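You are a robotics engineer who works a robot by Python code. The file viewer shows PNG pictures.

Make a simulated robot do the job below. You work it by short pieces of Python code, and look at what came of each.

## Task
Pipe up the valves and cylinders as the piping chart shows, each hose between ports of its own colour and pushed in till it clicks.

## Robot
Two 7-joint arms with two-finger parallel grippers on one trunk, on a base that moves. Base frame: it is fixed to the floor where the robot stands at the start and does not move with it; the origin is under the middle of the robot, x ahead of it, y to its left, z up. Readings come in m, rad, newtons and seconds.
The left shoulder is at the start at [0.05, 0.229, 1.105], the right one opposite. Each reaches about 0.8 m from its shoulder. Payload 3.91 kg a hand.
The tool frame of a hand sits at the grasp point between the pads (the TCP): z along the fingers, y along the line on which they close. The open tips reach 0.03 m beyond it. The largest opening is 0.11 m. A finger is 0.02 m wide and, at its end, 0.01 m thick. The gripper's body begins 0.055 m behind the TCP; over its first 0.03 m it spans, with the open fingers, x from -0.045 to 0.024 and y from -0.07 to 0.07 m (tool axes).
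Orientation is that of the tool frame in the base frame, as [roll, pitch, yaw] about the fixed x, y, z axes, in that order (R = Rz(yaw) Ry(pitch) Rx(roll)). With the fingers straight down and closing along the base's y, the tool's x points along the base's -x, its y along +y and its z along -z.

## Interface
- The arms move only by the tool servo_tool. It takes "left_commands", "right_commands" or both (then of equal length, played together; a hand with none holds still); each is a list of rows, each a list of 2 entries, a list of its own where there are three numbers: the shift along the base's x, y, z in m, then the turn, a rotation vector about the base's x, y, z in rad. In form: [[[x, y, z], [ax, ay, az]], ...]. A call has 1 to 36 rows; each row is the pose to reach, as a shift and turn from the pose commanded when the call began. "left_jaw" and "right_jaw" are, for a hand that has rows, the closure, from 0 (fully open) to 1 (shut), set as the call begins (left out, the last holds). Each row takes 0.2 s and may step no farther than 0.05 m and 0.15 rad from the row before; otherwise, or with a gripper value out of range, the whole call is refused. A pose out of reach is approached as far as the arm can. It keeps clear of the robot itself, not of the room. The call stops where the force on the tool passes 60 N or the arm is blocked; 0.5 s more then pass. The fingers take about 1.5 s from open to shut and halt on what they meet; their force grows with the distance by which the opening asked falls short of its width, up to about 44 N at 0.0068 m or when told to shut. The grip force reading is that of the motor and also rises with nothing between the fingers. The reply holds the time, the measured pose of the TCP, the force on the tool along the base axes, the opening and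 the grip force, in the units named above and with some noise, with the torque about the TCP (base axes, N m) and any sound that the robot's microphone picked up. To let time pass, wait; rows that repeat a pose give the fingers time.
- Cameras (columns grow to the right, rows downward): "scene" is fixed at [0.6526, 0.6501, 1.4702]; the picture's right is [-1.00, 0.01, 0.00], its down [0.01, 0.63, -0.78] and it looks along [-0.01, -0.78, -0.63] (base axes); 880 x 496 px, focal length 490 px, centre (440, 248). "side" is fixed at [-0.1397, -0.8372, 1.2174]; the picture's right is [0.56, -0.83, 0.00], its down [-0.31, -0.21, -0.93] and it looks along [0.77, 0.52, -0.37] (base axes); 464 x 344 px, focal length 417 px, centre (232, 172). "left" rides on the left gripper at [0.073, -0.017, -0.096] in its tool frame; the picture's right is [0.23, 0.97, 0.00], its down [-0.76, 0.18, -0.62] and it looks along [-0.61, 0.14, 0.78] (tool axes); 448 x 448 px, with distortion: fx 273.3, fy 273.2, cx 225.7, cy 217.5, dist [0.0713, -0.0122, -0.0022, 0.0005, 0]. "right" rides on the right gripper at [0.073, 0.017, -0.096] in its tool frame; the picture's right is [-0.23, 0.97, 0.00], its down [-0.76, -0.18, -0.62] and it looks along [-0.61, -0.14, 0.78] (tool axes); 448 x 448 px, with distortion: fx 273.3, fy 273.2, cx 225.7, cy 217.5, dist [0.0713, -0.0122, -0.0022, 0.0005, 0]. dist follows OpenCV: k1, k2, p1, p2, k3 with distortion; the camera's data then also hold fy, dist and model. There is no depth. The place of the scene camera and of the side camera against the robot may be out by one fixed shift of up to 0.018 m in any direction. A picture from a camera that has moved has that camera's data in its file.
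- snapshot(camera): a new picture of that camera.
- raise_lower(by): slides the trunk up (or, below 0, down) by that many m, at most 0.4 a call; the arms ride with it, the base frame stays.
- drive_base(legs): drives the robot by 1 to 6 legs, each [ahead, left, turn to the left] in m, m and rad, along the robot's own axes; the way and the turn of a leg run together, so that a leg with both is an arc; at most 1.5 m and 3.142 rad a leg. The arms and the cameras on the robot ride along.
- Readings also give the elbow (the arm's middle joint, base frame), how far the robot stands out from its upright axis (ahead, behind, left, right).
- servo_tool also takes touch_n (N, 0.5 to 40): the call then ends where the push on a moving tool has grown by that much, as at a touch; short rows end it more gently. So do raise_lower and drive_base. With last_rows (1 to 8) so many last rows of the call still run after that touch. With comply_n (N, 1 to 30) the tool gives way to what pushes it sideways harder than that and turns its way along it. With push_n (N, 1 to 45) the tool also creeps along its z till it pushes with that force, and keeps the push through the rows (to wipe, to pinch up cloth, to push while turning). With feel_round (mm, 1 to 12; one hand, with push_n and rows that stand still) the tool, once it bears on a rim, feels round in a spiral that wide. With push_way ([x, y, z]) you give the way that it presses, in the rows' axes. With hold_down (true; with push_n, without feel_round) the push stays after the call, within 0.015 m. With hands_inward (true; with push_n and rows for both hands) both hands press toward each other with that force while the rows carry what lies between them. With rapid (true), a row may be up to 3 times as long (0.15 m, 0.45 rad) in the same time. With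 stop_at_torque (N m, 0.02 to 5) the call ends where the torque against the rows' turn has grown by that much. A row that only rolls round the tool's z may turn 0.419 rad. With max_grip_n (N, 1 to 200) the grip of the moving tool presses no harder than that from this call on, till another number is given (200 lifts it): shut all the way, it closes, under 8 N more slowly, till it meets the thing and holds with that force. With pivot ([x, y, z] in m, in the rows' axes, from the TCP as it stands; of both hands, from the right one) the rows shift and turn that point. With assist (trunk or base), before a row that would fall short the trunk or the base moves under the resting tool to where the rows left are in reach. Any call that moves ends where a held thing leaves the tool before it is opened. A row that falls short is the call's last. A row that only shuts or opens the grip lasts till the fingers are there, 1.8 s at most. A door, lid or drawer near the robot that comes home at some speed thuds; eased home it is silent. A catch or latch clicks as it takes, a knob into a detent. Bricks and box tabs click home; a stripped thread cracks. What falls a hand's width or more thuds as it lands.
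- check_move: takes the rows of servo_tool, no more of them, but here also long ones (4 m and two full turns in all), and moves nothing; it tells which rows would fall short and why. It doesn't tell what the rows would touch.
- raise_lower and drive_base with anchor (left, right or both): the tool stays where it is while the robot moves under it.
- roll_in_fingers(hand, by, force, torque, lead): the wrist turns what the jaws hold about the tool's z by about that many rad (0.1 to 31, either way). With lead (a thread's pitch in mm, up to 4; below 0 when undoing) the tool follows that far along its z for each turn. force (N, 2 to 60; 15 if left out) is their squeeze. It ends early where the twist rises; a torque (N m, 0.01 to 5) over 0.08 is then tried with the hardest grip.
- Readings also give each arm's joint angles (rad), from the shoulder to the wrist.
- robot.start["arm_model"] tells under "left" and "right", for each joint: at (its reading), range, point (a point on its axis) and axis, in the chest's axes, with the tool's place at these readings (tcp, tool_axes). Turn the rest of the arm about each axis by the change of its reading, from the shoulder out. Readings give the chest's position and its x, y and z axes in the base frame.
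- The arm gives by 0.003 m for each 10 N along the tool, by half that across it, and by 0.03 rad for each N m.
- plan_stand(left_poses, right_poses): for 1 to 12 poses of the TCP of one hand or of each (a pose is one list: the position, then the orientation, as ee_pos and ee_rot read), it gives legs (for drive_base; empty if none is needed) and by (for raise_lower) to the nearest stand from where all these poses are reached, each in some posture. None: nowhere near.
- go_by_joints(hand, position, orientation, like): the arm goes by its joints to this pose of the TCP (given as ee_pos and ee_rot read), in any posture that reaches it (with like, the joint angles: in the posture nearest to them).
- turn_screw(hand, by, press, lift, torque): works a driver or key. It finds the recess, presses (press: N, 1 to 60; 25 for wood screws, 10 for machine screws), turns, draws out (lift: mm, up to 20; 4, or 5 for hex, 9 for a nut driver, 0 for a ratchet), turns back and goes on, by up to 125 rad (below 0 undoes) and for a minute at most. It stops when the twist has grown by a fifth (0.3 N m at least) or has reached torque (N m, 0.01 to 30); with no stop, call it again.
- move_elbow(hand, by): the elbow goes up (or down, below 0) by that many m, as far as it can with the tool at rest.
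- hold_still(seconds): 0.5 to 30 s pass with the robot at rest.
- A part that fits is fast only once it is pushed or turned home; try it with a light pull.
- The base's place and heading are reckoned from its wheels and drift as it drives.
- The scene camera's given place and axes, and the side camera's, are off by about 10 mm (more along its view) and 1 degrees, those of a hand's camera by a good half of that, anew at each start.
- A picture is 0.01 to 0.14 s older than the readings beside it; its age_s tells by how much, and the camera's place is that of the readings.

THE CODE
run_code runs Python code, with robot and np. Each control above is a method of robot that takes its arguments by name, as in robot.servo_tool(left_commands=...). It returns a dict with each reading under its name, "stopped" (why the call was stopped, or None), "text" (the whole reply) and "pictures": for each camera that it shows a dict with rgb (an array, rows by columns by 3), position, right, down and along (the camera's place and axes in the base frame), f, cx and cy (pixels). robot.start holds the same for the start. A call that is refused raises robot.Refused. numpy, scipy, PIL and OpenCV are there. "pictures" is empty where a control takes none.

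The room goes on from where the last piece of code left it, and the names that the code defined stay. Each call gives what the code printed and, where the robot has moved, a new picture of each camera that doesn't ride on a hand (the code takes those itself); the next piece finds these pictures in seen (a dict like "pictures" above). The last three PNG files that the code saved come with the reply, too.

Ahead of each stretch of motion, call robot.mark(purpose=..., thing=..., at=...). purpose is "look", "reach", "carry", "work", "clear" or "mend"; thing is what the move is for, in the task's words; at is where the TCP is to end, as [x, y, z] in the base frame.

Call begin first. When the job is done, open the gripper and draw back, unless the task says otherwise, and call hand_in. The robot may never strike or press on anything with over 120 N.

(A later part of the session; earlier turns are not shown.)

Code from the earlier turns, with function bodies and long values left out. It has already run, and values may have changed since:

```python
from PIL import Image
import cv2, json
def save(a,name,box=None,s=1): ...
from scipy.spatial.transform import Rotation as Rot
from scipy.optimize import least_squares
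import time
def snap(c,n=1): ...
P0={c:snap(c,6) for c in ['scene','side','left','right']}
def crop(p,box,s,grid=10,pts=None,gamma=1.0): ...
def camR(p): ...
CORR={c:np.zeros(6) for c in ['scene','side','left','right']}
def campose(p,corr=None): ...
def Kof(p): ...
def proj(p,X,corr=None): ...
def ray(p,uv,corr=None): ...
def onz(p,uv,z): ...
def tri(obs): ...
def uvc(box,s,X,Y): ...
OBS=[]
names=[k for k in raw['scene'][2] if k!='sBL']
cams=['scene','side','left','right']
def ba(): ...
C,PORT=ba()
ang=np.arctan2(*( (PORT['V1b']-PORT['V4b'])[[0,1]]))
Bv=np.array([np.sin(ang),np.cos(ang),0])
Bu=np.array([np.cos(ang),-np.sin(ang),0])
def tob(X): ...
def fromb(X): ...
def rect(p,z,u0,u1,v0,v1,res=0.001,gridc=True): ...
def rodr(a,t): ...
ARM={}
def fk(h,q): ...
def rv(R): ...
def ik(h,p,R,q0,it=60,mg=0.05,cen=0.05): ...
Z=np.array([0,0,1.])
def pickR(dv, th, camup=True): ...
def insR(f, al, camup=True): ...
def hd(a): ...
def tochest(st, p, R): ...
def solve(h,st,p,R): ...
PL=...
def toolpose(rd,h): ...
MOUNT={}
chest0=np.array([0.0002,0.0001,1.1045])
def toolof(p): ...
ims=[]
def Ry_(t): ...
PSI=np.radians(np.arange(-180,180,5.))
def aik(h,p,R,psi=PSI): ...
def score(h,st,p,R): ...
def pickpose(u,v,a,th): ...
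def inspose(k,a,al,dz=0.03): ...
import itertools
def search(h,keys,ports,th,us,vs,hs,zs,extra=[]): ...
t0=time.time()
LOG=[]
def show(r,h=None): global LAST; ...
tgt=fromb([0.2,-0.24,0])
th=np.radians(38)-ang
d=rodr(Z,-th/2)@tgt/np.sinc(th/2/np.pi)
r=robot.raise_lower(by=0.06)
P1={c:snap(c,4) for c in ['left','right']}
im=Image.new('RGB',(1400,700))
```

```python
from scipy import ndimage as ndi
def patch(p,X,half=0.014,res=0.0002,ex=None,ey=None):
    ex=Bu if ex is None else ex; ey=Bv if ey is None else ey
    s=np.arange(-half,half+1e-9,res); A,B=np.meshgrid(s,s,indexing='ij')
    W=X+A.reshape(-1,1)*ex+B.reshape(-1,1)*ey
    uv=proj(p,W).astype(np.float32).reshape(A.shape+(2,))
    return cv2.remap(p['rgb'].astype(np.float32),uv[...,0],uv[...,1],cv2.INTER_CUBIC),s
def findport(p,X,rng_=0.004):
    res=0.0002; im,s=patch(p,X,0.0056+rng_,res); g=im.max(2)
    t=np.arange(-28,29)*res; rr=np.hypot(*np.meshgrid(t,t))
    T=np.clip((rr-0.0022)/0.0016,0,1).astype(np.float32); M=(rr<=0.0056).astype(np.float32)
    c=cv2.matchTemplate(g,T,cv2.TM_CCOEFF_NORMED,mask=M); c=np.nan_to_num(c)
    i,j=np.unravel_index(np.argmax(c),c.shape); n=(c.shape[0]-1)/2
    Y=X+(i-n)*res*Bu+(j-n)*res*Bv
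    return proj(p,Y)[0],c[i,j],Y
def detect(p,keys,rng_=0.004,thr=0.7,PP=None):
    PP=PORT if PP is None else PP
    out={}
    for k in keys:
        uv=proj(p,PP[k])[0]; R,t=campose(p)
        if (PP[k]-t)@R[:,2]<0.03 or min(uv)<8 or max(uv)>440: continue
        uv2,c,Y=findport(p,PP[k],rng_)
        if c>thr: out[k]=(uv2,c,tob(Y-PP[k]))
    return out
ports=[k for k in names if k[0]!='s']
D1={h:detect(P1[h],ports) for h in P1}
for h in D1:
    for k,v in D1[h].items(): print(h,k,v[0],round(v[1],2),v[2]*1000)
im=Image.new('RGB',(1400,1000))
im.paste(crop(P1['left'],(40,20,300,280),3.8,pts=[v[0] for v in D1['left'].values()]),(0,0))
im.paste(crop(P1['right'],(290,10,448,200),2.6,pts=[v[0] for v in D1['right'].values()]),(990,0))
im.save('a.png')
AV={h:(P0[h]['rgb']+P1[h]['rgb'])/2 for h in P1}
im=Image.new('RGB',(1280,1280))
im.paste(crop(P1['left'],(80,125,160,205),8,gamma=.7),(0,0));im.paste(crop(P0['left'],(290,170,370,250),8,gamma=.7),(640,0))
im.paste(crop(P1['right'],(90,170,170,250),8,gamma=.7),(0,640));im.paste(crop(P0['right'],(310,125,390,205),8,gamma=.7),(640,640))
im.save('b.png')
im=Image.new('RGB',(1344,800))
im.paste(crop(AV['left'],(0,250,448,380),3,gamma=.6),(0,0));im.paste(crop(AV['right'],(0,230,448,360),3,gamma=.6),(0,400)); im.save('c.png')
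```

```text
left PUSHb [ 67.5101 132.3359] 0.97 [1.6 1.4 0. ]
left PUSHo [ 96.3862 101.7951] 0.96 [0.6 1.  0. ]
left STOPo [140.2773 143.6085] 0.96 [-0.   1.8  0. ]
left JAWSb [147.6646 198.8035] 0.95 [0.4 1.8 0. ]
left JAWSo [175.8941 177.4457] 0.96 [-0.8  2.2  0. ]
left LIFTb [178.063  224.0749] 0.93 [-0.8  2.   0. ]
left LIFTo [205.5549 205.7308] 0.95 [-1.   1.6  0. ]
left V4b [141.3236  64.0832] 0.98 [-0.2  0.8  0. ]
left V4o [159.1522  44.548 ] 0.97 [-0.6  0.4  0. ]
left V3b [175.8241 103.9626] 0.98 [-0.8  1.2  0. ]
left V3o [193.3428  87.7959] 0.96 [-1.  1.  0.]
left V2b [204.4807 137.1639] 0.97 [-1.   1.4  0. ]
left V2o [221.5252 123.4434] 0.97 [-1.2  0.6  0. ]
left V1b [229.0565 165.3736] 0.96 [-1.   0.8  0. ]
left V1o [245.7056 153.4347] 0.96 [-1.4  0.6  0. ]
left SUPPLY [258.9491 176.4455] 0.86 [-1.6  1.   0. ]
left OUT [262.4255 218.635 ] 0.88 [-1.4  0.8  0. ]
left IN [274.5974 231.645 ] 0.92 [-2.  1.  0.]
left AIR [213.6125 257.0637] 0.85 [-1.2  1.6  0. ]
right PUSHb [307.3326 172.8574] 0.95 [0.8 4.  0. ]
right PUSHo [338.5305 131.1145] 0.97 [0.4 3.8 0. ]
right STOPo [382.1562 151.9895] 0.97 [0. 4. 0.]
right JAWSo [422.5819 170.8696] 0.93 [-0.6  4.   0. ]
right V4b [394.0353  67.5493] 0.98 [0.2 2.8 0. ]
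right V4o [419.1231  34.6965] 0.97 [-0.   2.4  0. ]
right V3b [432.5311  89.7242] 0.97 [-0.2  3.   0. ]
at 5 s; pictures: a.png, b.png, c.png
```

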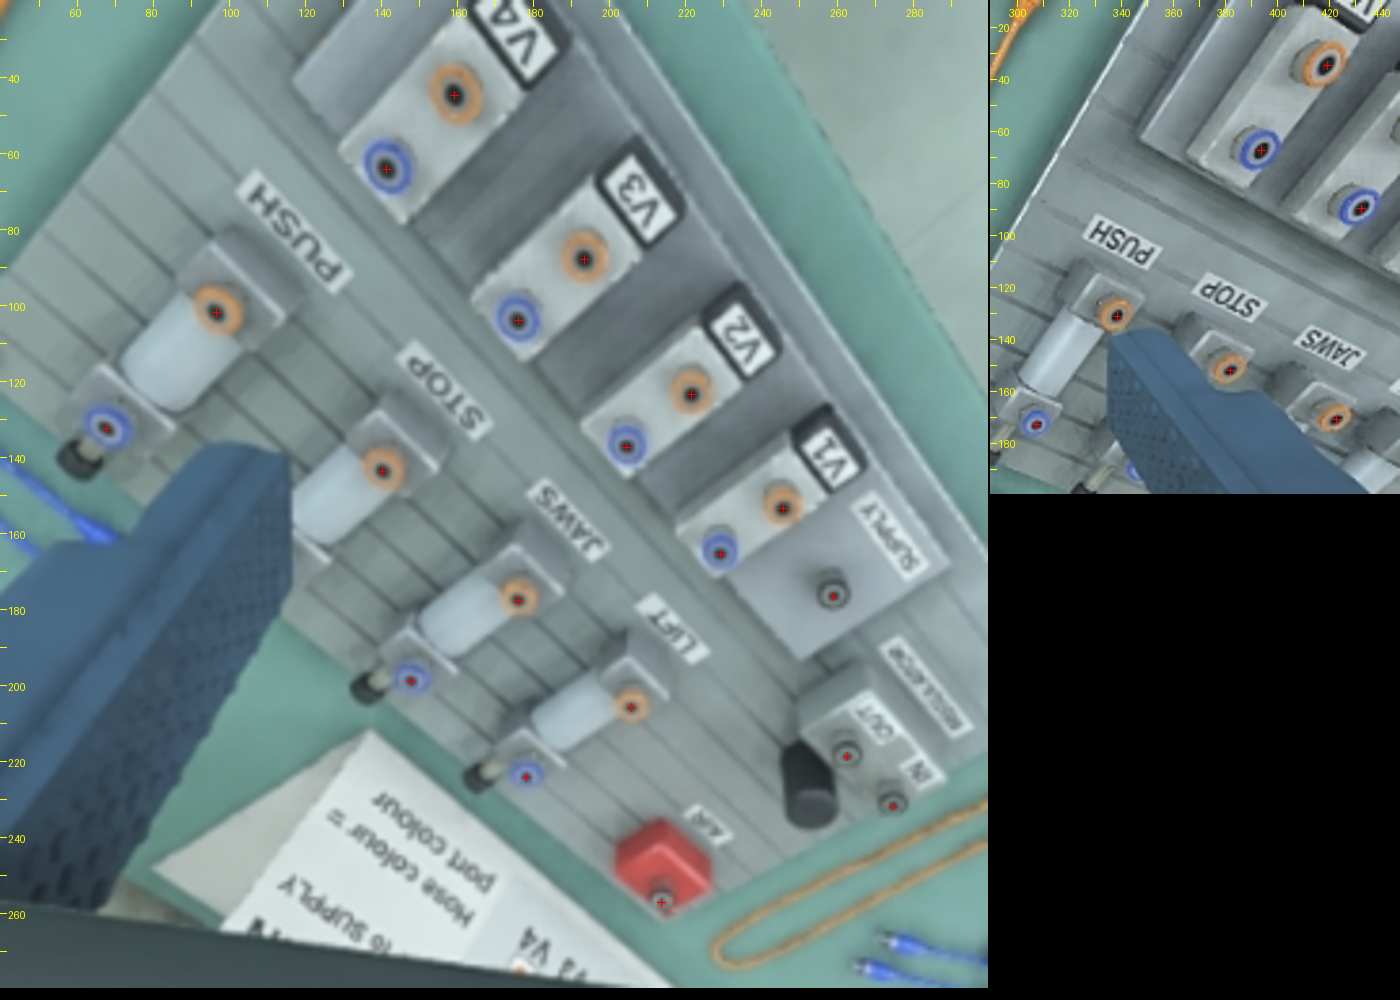

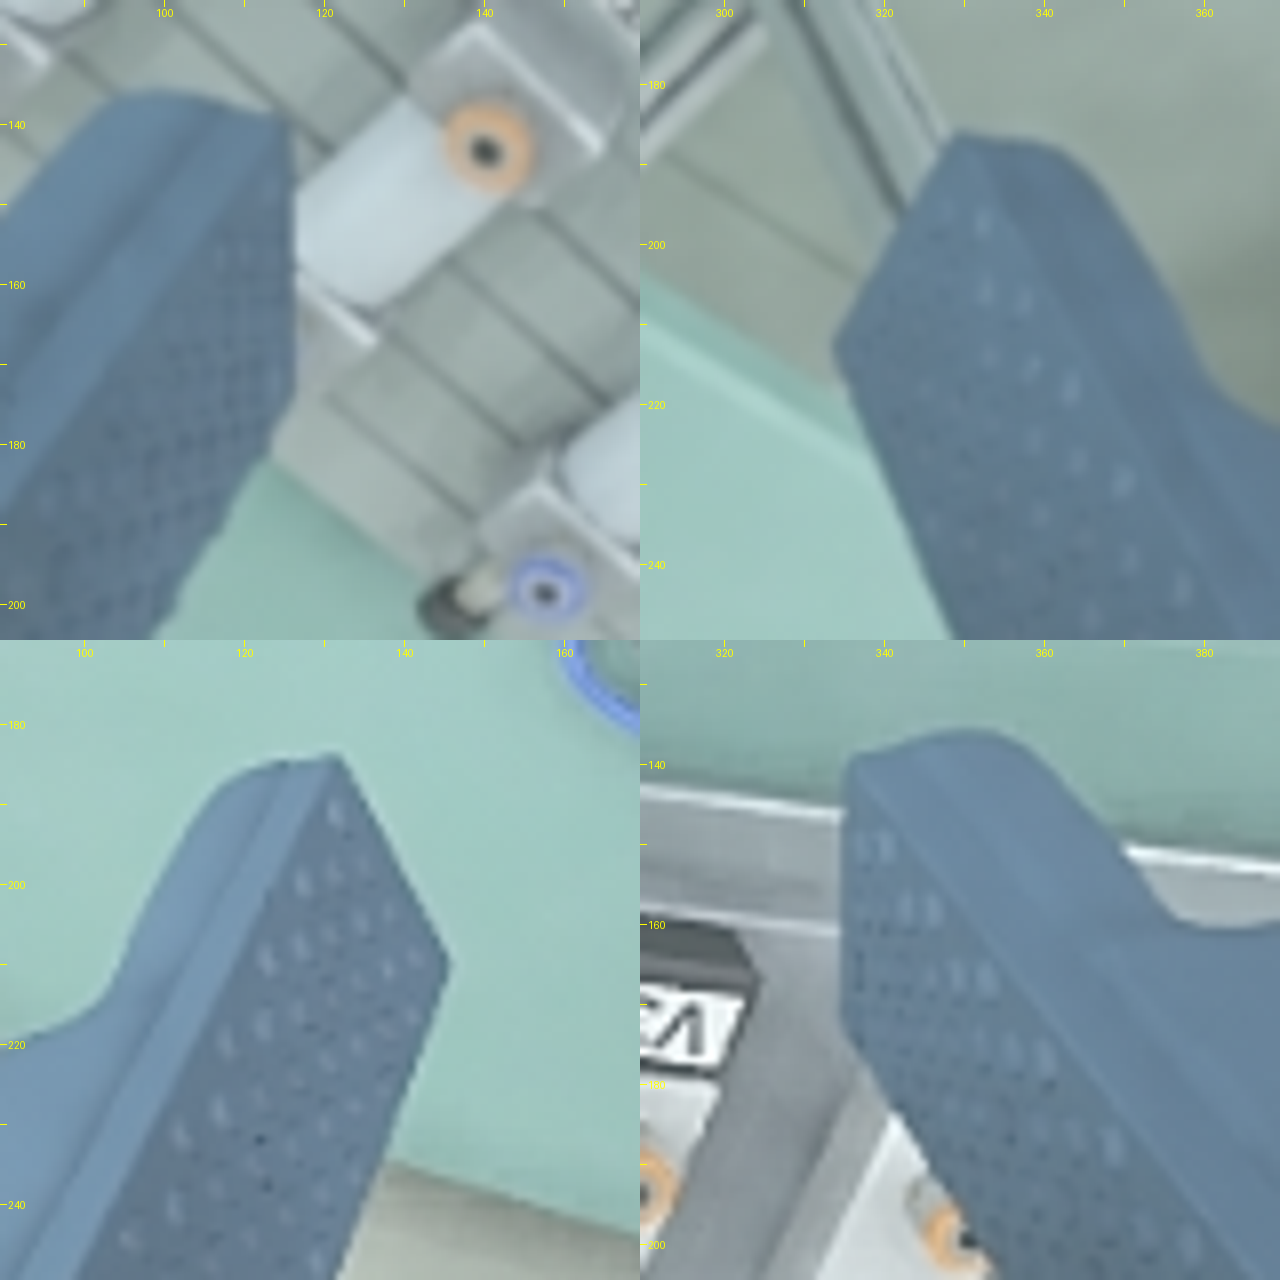

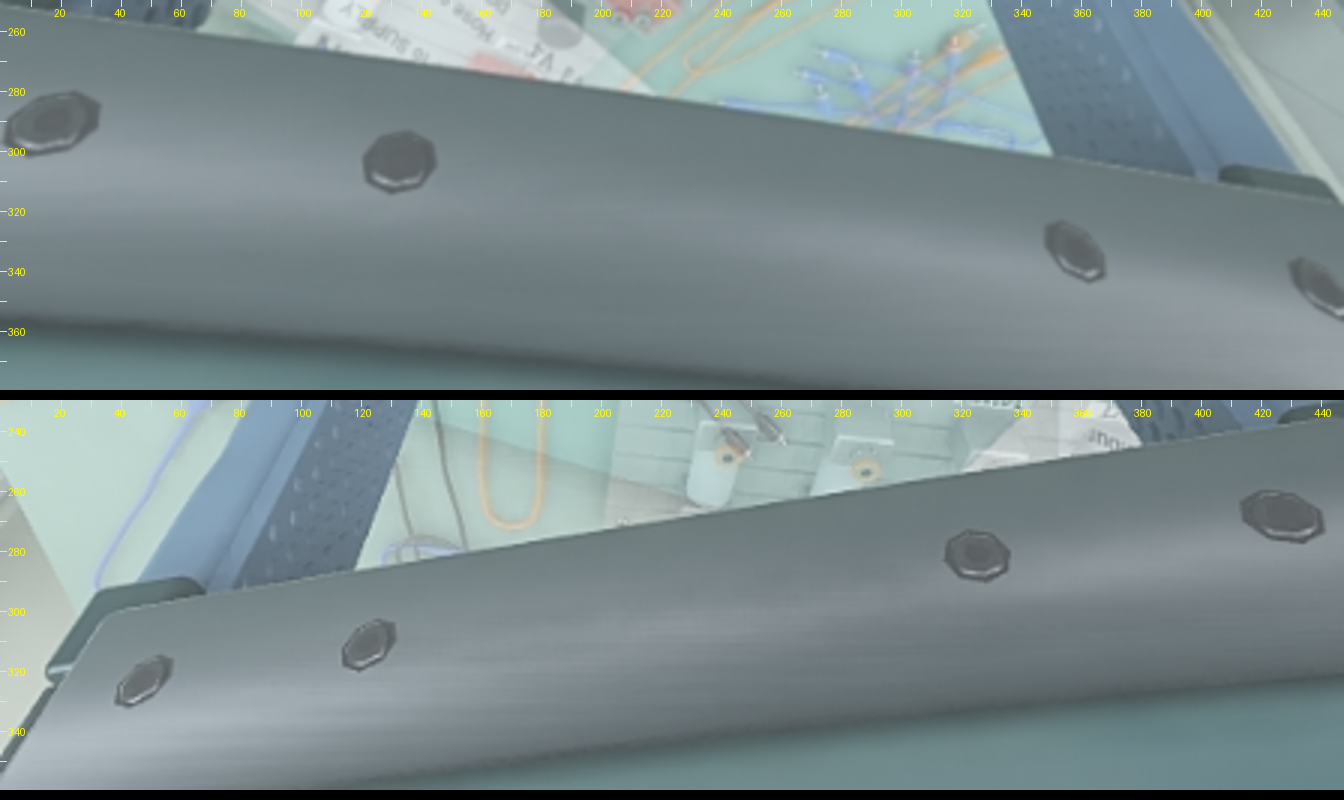

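```python
for p in P0.values(): p['st']=0
for p in P1.values(): p['st']=1
# world = frame of the present stand's odometry. DR[s] maps stand s readings into it
DR={0:np.zeros(3),1:np.zeros(3)}; CUR=1
def drT(d): return rodr(Z,d[2]),np.array([d[0],d[1],0])
def campose(p,corr=None,dr=None):
    c=CORR[p['cam']] if corr is None else corr
    if 'R0' not in p: p['R0']=camR(p)
    R=p['R0']; Rr,t=R@Rot.from_rotvec(c[:3]).as_matrix(), np.array(p['position'])+R@c[3:6]
    s=p.get('st',CUR) if p['cam'] in('left','right') else 0
    Rd,td=drT((DR if dr is None else dr)[s]); return Rd@Rr,Rd@t+td
def projRt(p,R,t,X):
    X=np.atleast_2d(X); Y=(X-t)@R
    K,d=Kof(p); x=Y[:,0]/Y[:,2]; y=Y[:,1]/Y[:,2]; r2=x*x+y*y; k=1+d[0]*r2+d[1]*r2*r2
    xd=x*k+2*d[2]*x*y+d[3]*(r2+2*x*x); yd=y*k+d[2]*(r2+2*y*y)+2*d[3]*x*y
    return np.stack([K[0,0]*xd+K[0,2],K[1,1]*yd+K[1,2]],1)
def proj(p,X,corr=None): return projRt(p,*campose(p,corr),X)
def camintool(h,c=None):
    c=CORR[h] if c is None else c; Rm,tm=MOUNT[h]; return Rm@Rot.from_rotvec(c[:3]).as_matrix(),tm+Rm@c[3:6]
_snap=snap
def snap(c,n=3):
    p=_snap(c,n); p['st']=CUR; return p
VIEWS=[]
for c in ('scene','side'): VIEWS.append((P0[c],{k:uv for p,k,uv in OBS if p is P0[c] and k in names},0.35))
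for h in ('left','right'):
    ks=[k for p,k,uv in OBS if p is P0[h]]
    d={k:v[0] for k,v in detect(P0[h],[k for k in ks if k[0]!='s']).items()}
    d.update({k:uv for p,k,uv in OBS if p is P0[h] and k[0]=='s'})
    VIEWS.append((P0[h],d,0.2))
    VIEWS.append((P1[h],{k:v[0] for k,v in detect(P1[h],list(D1[h]),0.006).items()},0.2))
GF={'left':[uvc((80,125),8,290,116),uvc((80,125),8,297,392),uvc((290,170),8,317,129),uvc((290,170),8,192,346),uvc((0,250),3,52,123),uvc((0,250),3,400,162),uvc((0,250),3,1075,251),uvc((0,250),3,1322,289)],
'right':[uvc((90,170),8,340,113),uvc((90,170),8,453,324),uvc((310,125),8,204,115),uvc((310,125),8,198,385),uvc((0,230),3,144,281),uvc((0,230),3,369,245),uvc((0,230),3,978,156),uvc((0,230),3,1282,117)]}
G=np.array([0.0095,0.03,0.055,0.022,-0.062,0.045,0.025])
def gpts(g): return np.array([[g[0],-g[2],g[1]],[-g[0],-g[2],g[1]],[g[0],g[2],g[1]],[-g[0],g[2],g[1]],[g[3],-g[5],g[4]],[g[3],-g[6],g[4]],[g[3],g[6],g[4]],[g[3],g[5],g[4]]])
EXTRA=[]   # functions (C,X) -> residuals
def ba(verbose=True):
    global G
    sts=[s for s in DR if s!=CUR]; nv=len(VIEWS)
    def unpack(x):
        C={c:x[6*i:6*i+6] for i,c in enumerate(cams)}; o=24
        X={k:x[o+3*i:o+3+3*i] for i,k in enumerate(names)}; o+=3*len(names)
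        D={s:x[o+3*i:o+3+3*i] for i,s in enumerate(sts)}; D[CUR]=np.zeros(3); o+=3*len(sts)
        return C,X,D,x[o:o+7],x[o+7:].reshape(nv,6)
    def res(x,rep=False):
        C,X,D,g,V=unpack(x); r=[]
        for (p,d,sg),v in zip(VIEWS,V):
            R,t=campose(p,C[p['cam']],D); R=rodr(v[:3]/(np.linalg.norm(v[:3])+1e-15),np.linalg.norm(v[:3]))@R; t=t+v[3:]
            e=projRt(p,R,t,np.array([X[k] for k in d]))-np.array(list(d.values())); r+=list(e.ravel()/sg)
            r+=list(v[:3]/0.0006)+list(v[3:]/0.0003)
            if rep: print(p['cam'],p.get('st'),len(d),'rms %.2f'%np.sqrt((e**2).mean()),v*1000)
        for h in GF:
            e=projRt(P0[h],*camintool(h,C[h]),gpts(g))-np.array(GF[h]); r+=list((e/np.array([.4,.4,.4,.4,.7,.7,.7,.9])[:,None]).ravel())
            if rep: print(h,'grip',e.ravel().round(1))
        r+=[(g[2]-0.055)/0.0004,(g[1]-0.03)/0.001]
        for c in cams:
            sr,st=(0.012,0.012) if c in('scene','side') else (0.007,0.004)
            r+=list(C[c][:3]/sr)+list(C[c][3:]/st)
        for s in sts: r+=list(D[s]/[.02,.02,.02])
        for grp in (['V%d%s'%(i,c) for i in (1,2,3,4) for c in 'bo'],[a+c for a in('LIFT','JAWS','STOP','PUSH') for c in 'bo'],['sFL','sFR','sBR'],['IN','OUT']):
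            z=np.array([X[k][2] for k in grp]); r+=list((z-z.mean())/0.0002)
        for f in EXTRA: r+=list(f(C,X,D))
        return np.array(r)
    x0=np.concatenate([CORR[c] for c in cams]+[PORT[k] for k in names]+[DR[s] for s in sts]+[G,np.zeros(6*nv)])
    s=least_squares(res,x0,loss='soft_l1',x_scale=0.001,max_nfev=30)
    C,X,D,G,V=unpack(s.x)
    if verbose: res(s.x,True)
    print('cost',round(s.cost,1),len(s.fun),'G',G,'DR',D)
    CORR.update(C); PORT.update(X); DR.update(D)
    for c in cams: print(c,C[c])
ba()
for k in names: print(k,tob(PORT[k]))
for h in GF: print(h,camintool(h)[1])
```

```text
scene 0 23 rms 0.11 [ 0.0109 -0.0204 -0.0043 -0.0026  0.0046 -0.0039]
side 0 23 rms 0.19 [ 0.0103 -0.0076  0.008  -0.0036  0.0011 -0.0031]
left 0 9 rms 0.07 [-0.3329  0.1457 -0.1463 -0.104  -0.1522  0.024 ]
left 1 19 rms 0.04 [ 0.5169 -0.0063  0.0944  0.1084  0.2778 -0.1296]
right 0 8 rms 0.04 [ 0.207  -0.3624  0.043   0.1105  0.1436  0.1622]
right 1 7 rms 0.05 [-0.4169  0.1431  0.0512 -0.1074 -0.2765 -0.041 ]
left grip [ 0.2  0.  -0.1  0.3  0.  -0.2 -0.1  0.  -0.1  0.1 -0.1 -0.2  0.2  0.1  0.1 -0.2]
right grip [-0.1 -0.2 -0.1 -0.1  0.1  0.6  0.1 -0.2  0.1 -0.1  0.1 -0.1 -0.2  0.2 -0.1  0.1]
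cost 20.1 296 G [ 0.0095  0.03    0.0549  0.0224 -0.0626  0.0453  0.0249] DR {0: array([-0.0037, -0.0023,  0.0082]), 1: array([0., 0., 0.])}
scene [-0.0047 -0.004   0.0094  0.0045  0.0153 -0.0018]
side [ 0.0052 -0.0038  0.0004 -0.0051  0.007  -0.0017]
left [-0.0069  0.012  -0.0038 -0.0007 -0.0021 -0.0005]
right [-0.0014  0.0007  0.0032 -0.0048  0.0001 -0.0058]
PUSHb [ 0.7455 -0.1372  0.8351]
PUSHo [ 0.6736 -0.1375  0.8352]
STOPb [ 0.7449 -0.0595  0.8351]
STOPo [ 0.6731 -0.0597  0.8351]
JAWSb [0.7446 0.0186 0.8351]
JAWSo [0.6726 0.0181 0.8352]
LIFTb [0.7441 0.0963 0.8352]
LIFTo [0.6721 0.0959 0.8351]
V4b [ 0.5868 -0.1301  0.8372]
V4o [ 0.5527 -0.1303  0.8373]
V3b [ 0.5863 -0.068   0.8371]
V3o [ 0.5523 -0.0683  0.8373]
V2b [ 0.5859 -0.0063  0.8372]
V2o [ 0.5519 -0.0064  0.8373]
V1b [0.5855 0.0557 0.8373]
V1o [0.5514 0.0554 0.8373]
SUPPLY [0.5632 0.1153 0.8172]
OUT [0.6058 0.1887 0.8347]
IN [0.6055 0.2324 0.8348]
AIR [0.7526 0.2163 0.8312]
sFL [0.5091 0.2573 0.7907]
sFR [ 0.5119 -0.1879  0.7907]
sBR [ 0.7875 -0.186   0.7907]
left [ 0.0735 -0.0184 -0.0949]
right [ 0.0767  0.0144 -0.1024]
at 5 s; pictures: none, as the robot has not moved
```

```python
from scipy.interpolate import PchipInterpolator
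def tool(h): return toolof(_snap(h,1))
GP=np.array([-0.006,0,0.0253])   # grip point in the tool frame
def Rof(a,th): return pickR(hd(a),np.radians(th))
def ath(R,near=180):
    y=tob(R[:,1]); a=np.degrees(np.arctan2(y[1],y[0]))+90; a=(a-near+180)%360-180+near
    return a,np.degrees(np.arctan2(R[:,2]@hd(a),-R[2,2]))
def state(h,near=180):
    p,R=tool(h); return np.r_[tob(p+R@GP),ath(R,near)]
def poseof(w): R=Rof(w[3],w[4]); return fromb(w[:3])-R@GP,R
CMD={}
def path(h,wps,near=180,vs=0.032,vr=0.12,ease=(2.5,2.5),n=None,start=None):
    p0,R0=tool(h) if start is None else start
    w0=np.r_[tob(p0+R0@GP),ath(R0,near)]; W=np.array([w0]+[np.array(w,float) for w in wps])
    E0=rv(R0@Rof(w0[3],w0[4]).T)
    d=np.maximum(np.linalg.norm(np.diff(W[:,:3],axis=0),axis=1)/vs,np.radians(np.linalg.norm(np.diff(W[:,3:],axis=0),axis=1))/vr)**0.8+1e-3
    s=np.r_[0,np.cumsum(d)]/d.sum(); f=PchipInterpolator(s,W)
    def at(t):
        w=f(t); R=Rot.from_rotvec(E0*(1-t)).as_matrix()@Rof(w[3],w[4]); return fromb(w[:3])-R@GP,R
    ts=np.linspace(0,1,200); PS=[at(t) for t in ts]
    c=np.r_[0,np.cumsum([max(np.linalg.norm(b[0]-a[0])/vs,np.linalg.norm(rv(b[1]@a[1].T))/vr,1e-6) for a,b in zip(PS,PS[1:])])]
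    L=c[-1]; N=n or max(1,int(np.ceil(L+(ease[0]+ease[1])/2*min(1,L/2))))
    tt=np.linspace(0,N,400); v=np.minimum(1,np.minimum((tt+.3)/(ease[0]+.01),(N-tt+.3)/(ease[1]+.01))); cv=np.r_[0,np.cumsum((v[1:]+v[:-1])/2)]; cv*=L/cv[-1]
    poses=[at(np.interp(np.interp(k,tt,cv),c,ts)) for k in range(1,N+1)]
    rows=[[[float(x) for x in p-p0],[float(x) for x in rv(R@R0.T)]] for p,R in poses]
    return rows,poses
def chk(h,rows):
    r=robot.check_move(**{h+'_commands':rows}); return r['text']
def chestpose(): 
    return np.array(LAST['chest position']),np.array(LAST['chest axes']).T
def track(h,poses,q=None):
    c,Rc=chestpose(); q=np.array(LAST[h+'_joint angles']) if q is None else q; m=ARM[h]; out=[]
    for p,R in poses:
        q,e,P=ik(h,Rc.T@(p-c),Rc.T@R,q,it=25); out.append((e,np.minimum(q-m['lo'],m['hi']-q).min(),q.copy(),tob(c+Rc@P[3])))
    return out
print(state('right'),state('left'))
# plug positions from the two right-hand views
crop(P1['right'],(100,0,340,270),4.5).save('a.png')
rowsR,posR=path('right',[[0.575,-0.247,0.83,180,50]])
rowsL,posL=path('left',[[0.30,0.28,1.10,170,0]])
print(len(rowsR),len(rowsL)); print(chk('right',rowsR)); print(chk('left',rowsL))
for o in track('right',posR)[::3]: print(o)
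for o in track('left',posL)[::3]: print(o)
```

```text
[  0.6797  -0.3032   1.0848 218.0843  -0.0353] [  0.5072  -0.0595   1.1279 218.1918   0.0657]
12 16
right hand would fall short: row 12 (row 12: joint 1, 2 at its end (1 is at the shoulder); short by 0.006 m and 0.017 rad; another posture of the arm reaches the last pose; with assist the robot looks for a place from which the rows are in reach)
left hand would fall short: row 14, 15, 16 (row 14: joint 6, 7 at its end (1 is at the shoulder); short by 0.017 m and 0.035 rad; another posture of the arm reaches the last pose; with assist the robot looks for a place from which the rows are in reach)
(np.float64(1.063073576256262e-05), np.float64(0.40521372324425053), array([-0.1298,  2.0022,  0.3629,  2.1081, -1.0771,  1.5497, -2.4858]), array([ 0.579 , -0.5862,  1.2954]))
(np.float64(8.92297431779926e-06), np.float64(0.4312262879749795), array([-0.4468,  2.1214,  0.3931,  2.082 , -0.9768,  1.4153, -2.315 ]), array([ 0.6096, -0.5388,  1.3071]))
(np.float64(1.6564724941792576e-05), np.float64(0.33803214419867733), array([-0.8139,  2.2037,  0.445 ,  1.973 , -0.831 ,  1.2805, -2.2379]), array([ 0.6483, -0.489 ,  1.2804]))
(np.float64(6.085061803863786e-05), np.float64(0.050000000000000044), array([-1.1019,  2.3987,  0.3241,  1.795 , -0.4402,  1.1012, -2.4463]), array([ 0.6751, -0.4173,  1.2511]))
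(np.float64(2.338921476281501e-05), np.float64(0.2222821437800233), array([ 1.9136,  0.139 , -1.3559,  1.662 , -1.199 ,  1.7848, -1.558 ]), array([0.3097, 0.1687, 1.2711]))
(np.float64(1.0816879057142922e-05), np.float64(0.30444165169510407), array([ 2.0069,  0.3988, -1.4835,  1.8325, -1.1114,  1.7027, -1.8382]), array([0.2416, 0.2149, 1.2885]))
(np.float64(1.0516057013322683e-05), np.float64(0.2945031094121058), array([ 2.0426,  0.6652, -1.5549,  1.9471, -1.1085,  1.7126, -2.1818]), array([0.167 , 0.2499, 1.2797]))
(np.float64(1.6139813078112958e-05), np.float64(0.23363954483420613), array([ 2.046 ,  0.9103, -1.5919,  1.981 , -1.1563,  1.7735, -2.5695]), array([0.0967, 0.2671, 1.2568]))
(np.float64(0.0020060861193432426), np.float64(0.04999999999999982), array([ 1.7802,  1.0994, -1.2997,  1.937 , -1.3031,  1.9571, -2.952 ]), array([0.0515, 0.2761, 1.2011]))
(np.float64(0.06540473054917553), np.float64(0.04999999999999982), array([ 1.7511,  1.1706, -1.2751,  2.0103, -1.3349,  1.9571, -2.952 ]), array([0.0306, 0.2731, 1.1935]))
at 5 s; pictures: scene, side, a.png
```

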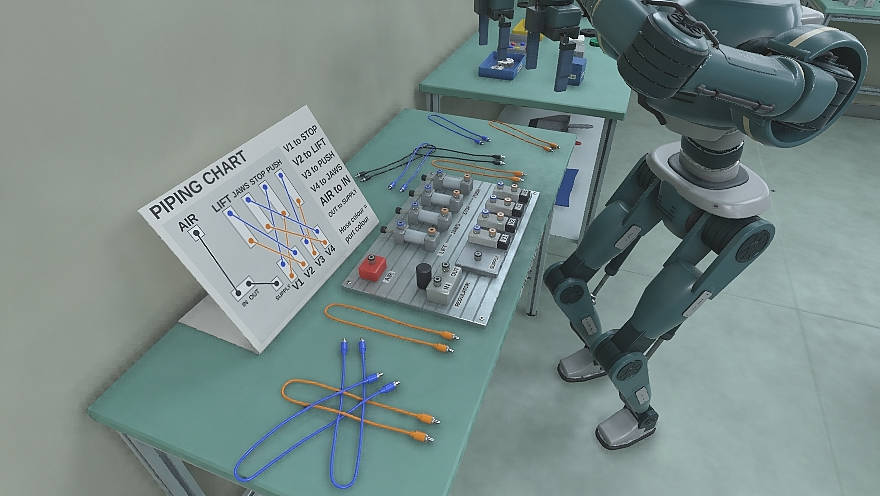

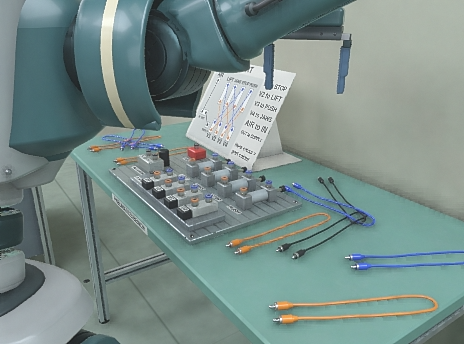

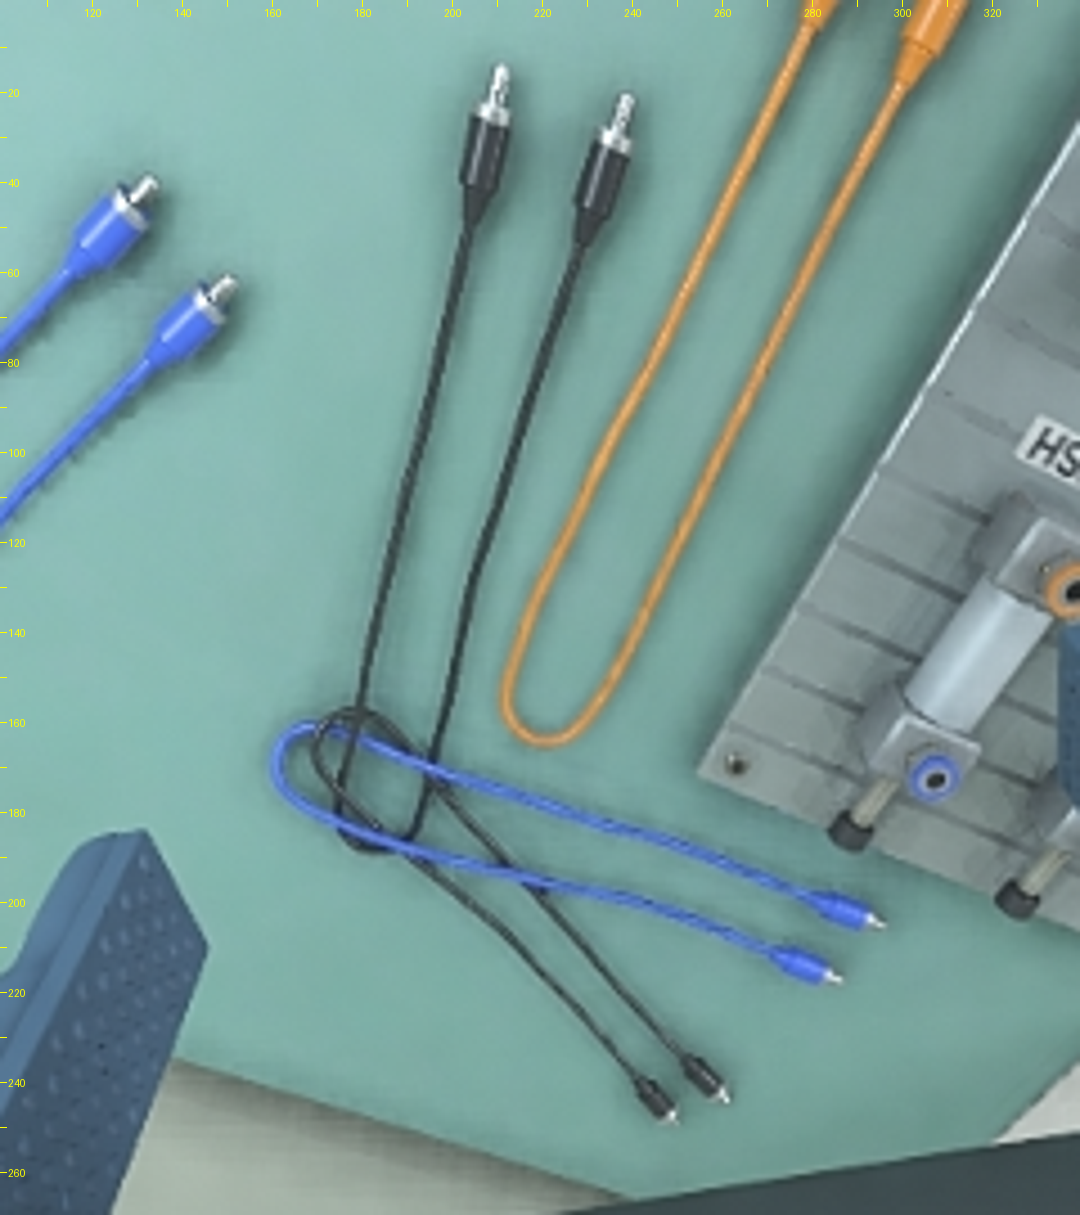

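```python
def fam(h,w,thr=0.12,c=None):
    p,R=poseof(w); c,Rc=chestpose() if c is None else c; s=aik(h,Rc.T@(p-c),Rc.T@R)
    if s is None: print('  none'); return
    Q,E,mg=s; n=len(PSI); sg=1 if h=='left' else -1
    for b in range(4):
        sl=slice(b*n,(b+1)*n); m=mg[sl]; e=E[sl]; ok=(m>thr)&((e[:,1]*sg>0.2)|(e[:,0]>0.24))&(e[:,2]+c[2]>0.92)
        if ok.any():
            i=np.argmax(np.where(ok,m,-1)); ps=np.degrees(PSI[ok])
            print('  br',b,'psi',ps.min().round(),ps.max().round(),len(ps),'best',np.degrees(PSI[i]).round(),m[i].round(2),Q[sl][i].round(2),'E',e[i].round(2))
for k in ['O3','O4','B4','K1','B3','K2']:
    u,v,a=PL[k]; print(k); fam('right',[u,v,0.787,a,50])
for k,a in [('V3o',200),('V3o',230),('V4o',220),('PUSHo',200),('PUSHo',230),('PUSHb',210),('JAWSb',210),('SUPPLY',220),('AIR',220),('IN',230)]:
    print(k,a); fam('right',np.r_[tob(PORT[k])+[0,0,0.03],a,-40])
```

```text
O3
  br 0 psi -125.0 130.0 14 best -110.0 0.65 [ 1.25  1.07 -1.92  1.66  2.2  -1.34  0.98] E [ 0.21 -0.49 -0.06]
  br 1 psi -125.0 130.0 14 best -110.0 0.65 [ 1.25  1.07 -1.92  1.66 -0.94  1.34 -2.17] E [ 0.21 -0.49 -0.06]
O4
  br 0 psi -155.0 125.0 15 best 95.0 0.34 [ 1.26  0.15  2.18  1.87 -1.8  -1.66 -0.93] E [ 0.34 -0.29 -0.1 ]
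  br 1 psi -160.0 125.0 16 best 95.0 0.34 [1.26 0.15 2.18 1.87 1.34 1.66 2.22] E [ 0.34 -0.29 -0.1 ]
  br 2 psi -155.0 -125.0 7 best -135.0 0.55 [ 1.04  1.75 -2.01  1.87  2.31 -1.11  0.71] E [ 0.01 -0.54  0.01]
  br 3 psi -165.0 -125.0 9 best -135.0 0.56 [ 1.04  1.75 -2.01  1.87 -0.83  1.11 -2.44] E [ 0.01 -0.54  0.01]
B4
  br 0 psi -140.0 130.0 17 best -120.0 0.41 [ 0.97  1.31 -1.64  1.05  2.4  -1.6   0.64] E [ 0.13 -0.52 -0.06]
  br 1 psi -140.0 115.0 14 best -125.0 0.44 [ 1.13  1.3  -1.87  1.05 -0.67  1.57 -2.53] E [ 0.14 -0.52 -0.05]
K1
  br 0 psi -130.0 130.0 19 best -115.0 0.48 [ 1.26  1.13 -1.93  1.41  2.22 -1.52  0.73] E [ 0.19 -0.5  -0.05]
  br 1 psi -130.0 130.0 19 best -115.0 0.48 [ 1.26  1.13 -1.93  1.41 -0.92  1.52 -2.41] E [ 0.19 -0.5  -0.05]
B3
  br 0 psi -110.0 130.0 40 best -80.0 0.78 [ 0.79  0.88 -1.02  1.13  2.02 -0.76  1.94] E [ 0.21 -0.46 -0.14]
  br 1 psi -135.0 130.0 35 best -105.0 0.78 [ 1.15  0.93 -1.68  1.13 -0.55  0.58 -1.46] E [ 0.23 -0.47 -0.08]
K2
  br 0 psi -135.0 130.0 52 best -5.0 0.67 [ 0.57  0.27  0.26  1.04  0.68 -1.    2.31] E [ 0.23 -0.32 -0.24]
  br 1 psi -135.0 130.0 40 best -110.0 0.69 [ 1.23  0.86 -1.82  1.04 -0.93  0.18 -0.66] E [ 0.25 -0.45 -0.08]
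V3o 200
  br 0 psi -140.0 -85.0 12 best -120.0 0.29 [ 1.76  0.13 -2.25  2.22  0.87 -1.51  2.59] E [ 0.36 -0.25  0.05]
  br 1 psi -140.0 -85.0 12 best -120.0 0.29 [ 1.76  0.13 -2.25  2.22 -2.27  1.51 -0.55] E [ 0.36 -0.25  0.05]
V3o 230
  br 0 psi -125.0 -45.0 17 best -125.0 0.13 [ 1.83  0.34 -2.42  2.38  0.44 -1.23  2.25] E [ 0.34 -0.32  0.06]
  br 1 psi -125.0 -105.0 5 best -125.0 0.13 [ 1.83  0.34 -2.42  2.38 -2.7   1.23 -0.89] E [ 0.34 -0.32  0.06]
V4o 220
PUSHo 200
  br 0 psi -120.0 -45.0 16 best -115.0 0.24 [ 1.74  0.71 -2.31  2.27  0.57 -1.36  2.19] E [ 0.29 -0.42  0.03]
  br 1 psi -120.0 -85.0 8 best -115.0 0.24 [ 1.74  0.71 -2.31  2.27 -2.57  1.36 -0.95] E [ 0.29 -0.42  0.03]
PUSHo 230
  br 0 psi -115.0 -45.0 15 best -110.0 0.2 [ 1.7   1.06 -2.28  2.31  0.38 -0.92  1.56] E [ 0.21 -0.49  0.01]
  br 1 psi -100.0 -50.0 11 best -75.0 0.17 [ 0.49  1.08 -0.92  2.31 -2.69  1.16 -2.18] E [ 0.14 -0.5  -0.13]
PUSHb 210
  br 0 psi -120.0 -45.0 16 best -105.0 0.39 [ 1.56  1.01 -2.05  2.12  0.52 -1.1   1.66] E [ 0.23 -0.48 -0.01]
  br 1 psi -120.0 -70.0 11 best -115.0 0.24 [ 1.77  0.92 -2.32  2.12 -2.62  1.02 -1.32] E [ 0.25 -0.47  0.03]
JAWSb 210
  br 0 psi -130.0 -35.0 20 best -95.0 0.79 [ 1.39  0.54 -1.77  1.68  0.65 -1.21  1.56] E [ 0.32 -0.37 -0.05]
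  br 1 psi -130.0 -70.0 13 best -110.0 0.47 [ 1.6   0.48 -2.05  1.68 -2.39  1.08 -1.42] E [ 0.33 -0.36 -0.  ]
SUPPLY 220
  br 0 psi -140.0 -35.0 22 best -75.0 0.53 [ 1.14  0.13 -1.6   1.63  0.44 -1.48  1.54] E [ 0.33 -0.25 -0.13]
  br 1 psi -140.0 -75.0 14 best -105.0 0.44 [ 1.5   0.04 -2.    1.63 -2.41  1.26 -1.27] E [ 0.36 -0.22 -0.03]
AIR 220
  br 0 psi -135.0 -20.0 24 best -110.0 0.25 [ 1.44 -0.15 -1.99  0.6   1.2  -0.78  1.06] E [ 0.35 -0.16 -0.05]
  br 1 psi -135.0 -55.0 17 best -110.0 0.25 [ 1.44 -0.15 -1.99  0.6  -1.94  0.78 -2.09] E [ 0.35 -0.16 -0.05]
IN 230
  br 0 psi -130.0 -25.0 22 best -80.0 0.3 [ 1.26 -0.11 -1.58  1.06  0.65 -1.1   1.17] E [ 0.34 -0.18 -0.09]
  br 1 psi -130.0 -60.0 15 best -80.0 0.3 [ 1.26 -0.11 -1.58  1.06 -2.49  1.1  -1.97] E [ 0.34 -0.18 -0.09]
at 5 s; pictures: none, as the robot has not moved
```

```python
def best(h,w,br=1,psi=(-135,-60),c=None):
    p,R=poseof(w); c,Rc=chestpose() if c is None else c
    ps=np.radians(np.arange(psi[0],psi[1]+1,2.5))*(1 if h=='right' else -1)
    s=aik(h,Rc.T@(p-c),Rc.T@R,ps)
    if s is None: return -9,None
    Q,E,mg=s; n=len(ps); sl=slice(br*n,(br+1)*n); i=np.argmax(mg[sl]); return mg[sl][i],Q[sl][i]
for k in ['V4o','V4b','V3o','V3b','PUSHo','PUSHb','JAWSo','JAWSb','SUPPLY','OUT','IN','AIR']:
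    print(k,[(a,round(float(best('right',np.r_[tob(PORT[k])+[0,0,0.03],a,-40])[0]),2)) for a in range(150,251,15)])
w=[0.575,-0.247,0.865,180,50]
mg,qT=best('right',w); print(mg,qT)
q0=np.array(LAST['right_joint angles']); c,Rc=chestpose()
for t in np.linspace(0,1,9):
    p,R,P,A=fk('right',q0+t*(qT-q0)); print(tob(c+Rc@p),ath(Rc@R),tob(c+Rc@P[3]))
rowsL,posL=path('left',[[0.30,0.28,1.08,200,0]]); print(chk('left',rowsL))
```

```text
V4o [(150, 0.37), (165, 0.34), (180, 0.24), (195, 0.13), (210, 0.03), (225, -0.02), (240, -0.05)]
V4b [(150, 0.35), (165, 0.35), (180, 0.26), (195, 0.15), (210, 0.07), (225, 0.02), (240, 0.03)]
V3o [(150, 0.35), (165, 0.38), (180, 0.39), (195, 0.33), (210, 0.22), (225, 0.15), (240, 0.07)]
V3b [(150, 0.37), (165, 0.38), (180, 0.39), (195, 0.35), (210, 0.25), (225, 0.19), (240, 0.11)]
PUSHo [(150, 0.37), (165, 0.37), (180, 0.36), (195, 0.26), (210, 0.18), (225, 0.13), (240, 0.23)]
PUSHb [(150, 0.42), (165, 0.45), (180, 0.46), (195, 0.35), (210, 0.24), (225, 0.29), (240, 0.46)]
JAWSo [(150, 0.36), (165, 0.45), (180, 0.5), (195, 0.54), (210, 0.45), (225, 0.38), (240, 0.37)]
JAWSb [(150, 0.42), (165, 0.52), (180, 0.59), (195, 0.54), (210, 0.47), (225, 0.45), (240, 0.54)]
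SUPPLY [(150, -0.11), (165, 0.07), (180, 0.2), (195, 0.32), (210, 0.41), (225, 0.45), (240, 0.4)]
OUT [(150, -9.0), (165, -9.0), (180, -0.08), (195, 0.13), (210, 0.29), (225, 0.4), (240, 0.5)]
IN [(150, -9.0), (165, -9.0), (180, -9.0), (195, -0.15), (210, 0.1), (225, 0.25), (240, 0.37)]
AIR [(150, -9.0), (165, -9.0), (180, -9.0), (195, -9.0), (210, 0.04), (225, 0.3), (240, 0.36)]
0.5708504752426748 [ 1.4417  1.1171 -1.9114  1.7814 -0.8732  1.4363 -2.0244]
[ 0.6739 -0.3059  1.1113] (np.float64(218.07033654064375), np.float64(-0.03954060106600903)) [ 0.5766 -0.5905  1.2926]
[ 0.6807 -0.3301  1.0821] (np.float64(206.28520161215096), np.float64(4.600508679074571)) [ 0.5692 -0.6146  1.26  ]
[ 0.6788 -0.3385  1.0471] (np.float64(196.1546061206265), np.float64(12.237153803407313)) [ 0.5686 -0.6274  1.2236]
[ 0.6697 -0.3315  1.0108] (np.float64(187.660083788092), np.float64(22.214568618927455)) [ 0.5752 -0.6285  1.1877]
[ 0.6547 -0.3128  0.977 ] (np.float64(181.3034797611611), np.float64(32.59513477440112)) [ 0.5882 -0.6185  1.1565]
[ 0.6356 -0.2884  0.948 ] (np.float64(177.7071963123381), np.float64(41.199271526507935)) [ 0.6059 -0.599   1.1336]
[ 0.6153 -0.2655  0.9237] (np.float64(176.93180678702237), np.float64(46.94758556367608)) [ 0.6262 -0.5723  1.1219]
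[ 0.5984 -0.2503  0.9032] (np.float64(178.18255572379957), np.float64(49.773899608938116)) [ 0.6465 -0.5413  1.1228]
[ 0.5905 -0.2469  0.8859] (np.float64(180.00624308237366), np.float64(50.001528950874885)) [ 0.664  -0.509   1.1366]
every row is in reach
at 5 s; pictures: scene, side
```

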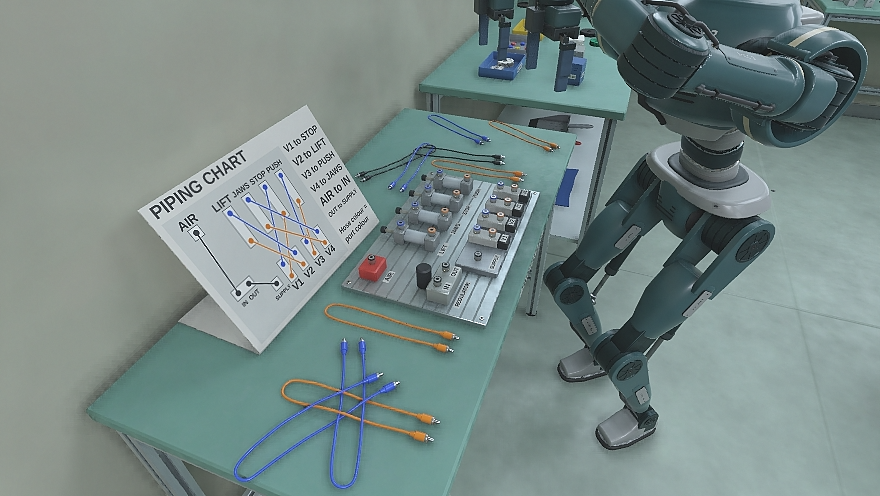

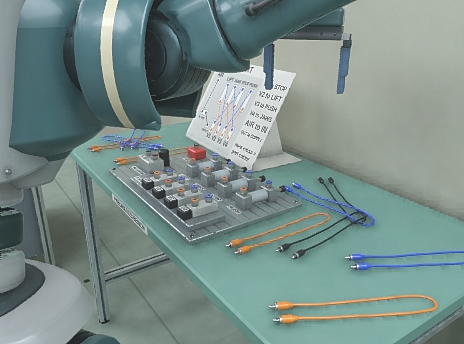

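```python
p,R=poseof(w)
robot.mark(purpose='reach',thing='orange hose, first end',at=[float(x) for x in p])
r=robot.go_by_joints(hand='right',position=[float(x) for x in p],orientation=[float(x) for x in Rot.from_matrix(R).as_euler('xyz')],like=[float(x) for x in qT]); show(r)
print(state('right'))
P2=snap('right',4)
d=detect(P2,ports)
for k,v in d.items(): print(k,v)
crop(P2,(0,0,448,320),3,grid=20,pts=[v[0] for v in d.values()]).save('a.png')
```

```text
clock: 8.8
left_ee_pos: [0.4444, -0.2417, 1.1538]
left_ee_rot: [3.141, 0.0, -2.852]
left_contact_force: [0.0, -0.4, 0.1]
left_ft_torque: [0.0, -0.03, 0.0]
left_width: 0.1101
left_gripper_force: 0.0
left_joint angles: [1.847, 0.098, -1.281, 1.641, -1.262, 1.855, -1.513]
left_elbow: [0.3591, 0.0337, 1.2524]
right_ee_pos: [0.4584, -0.447, 0.8864]
right_ee_rot: [-3.138, -0.872, 2.761]
right_contact_force: [-0.9, -0.1, 0.1]
right_ft_torque: [0.01, -0.06, -0.02]
right_width: 0.11
right_gripper_force: 0.0
right_joint angles: [1.361, 1.126, -1.812, 1.778, -0.904, 1.464, -2.0]
right_elbow: [0.4261, -0.7213, 1.125]
trunk travel left (down, up): [-0.385, 0.118]
robot x, y, heading: [0.0973, -0.2953, 0.285]
stands out: [0.473, 0.295, 0.295, 0.566]
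chest position: [0.0959, -0.2958, 1.1633]
chest axes: [[0.9583, 0.2857, 0.0], [-0.2857, 0.9583, 0.0], [0.0, 0.0, 1.0]]
[  0.5737  -0.2475   0.865  179.9337  49.9507]
V4o (array([432.2717, 123.3211]), np.float32(0.93226755), array([-0.004 ,  0.0012,  0.    ]))
at 9 s; pictures: scene, side, a.png
```

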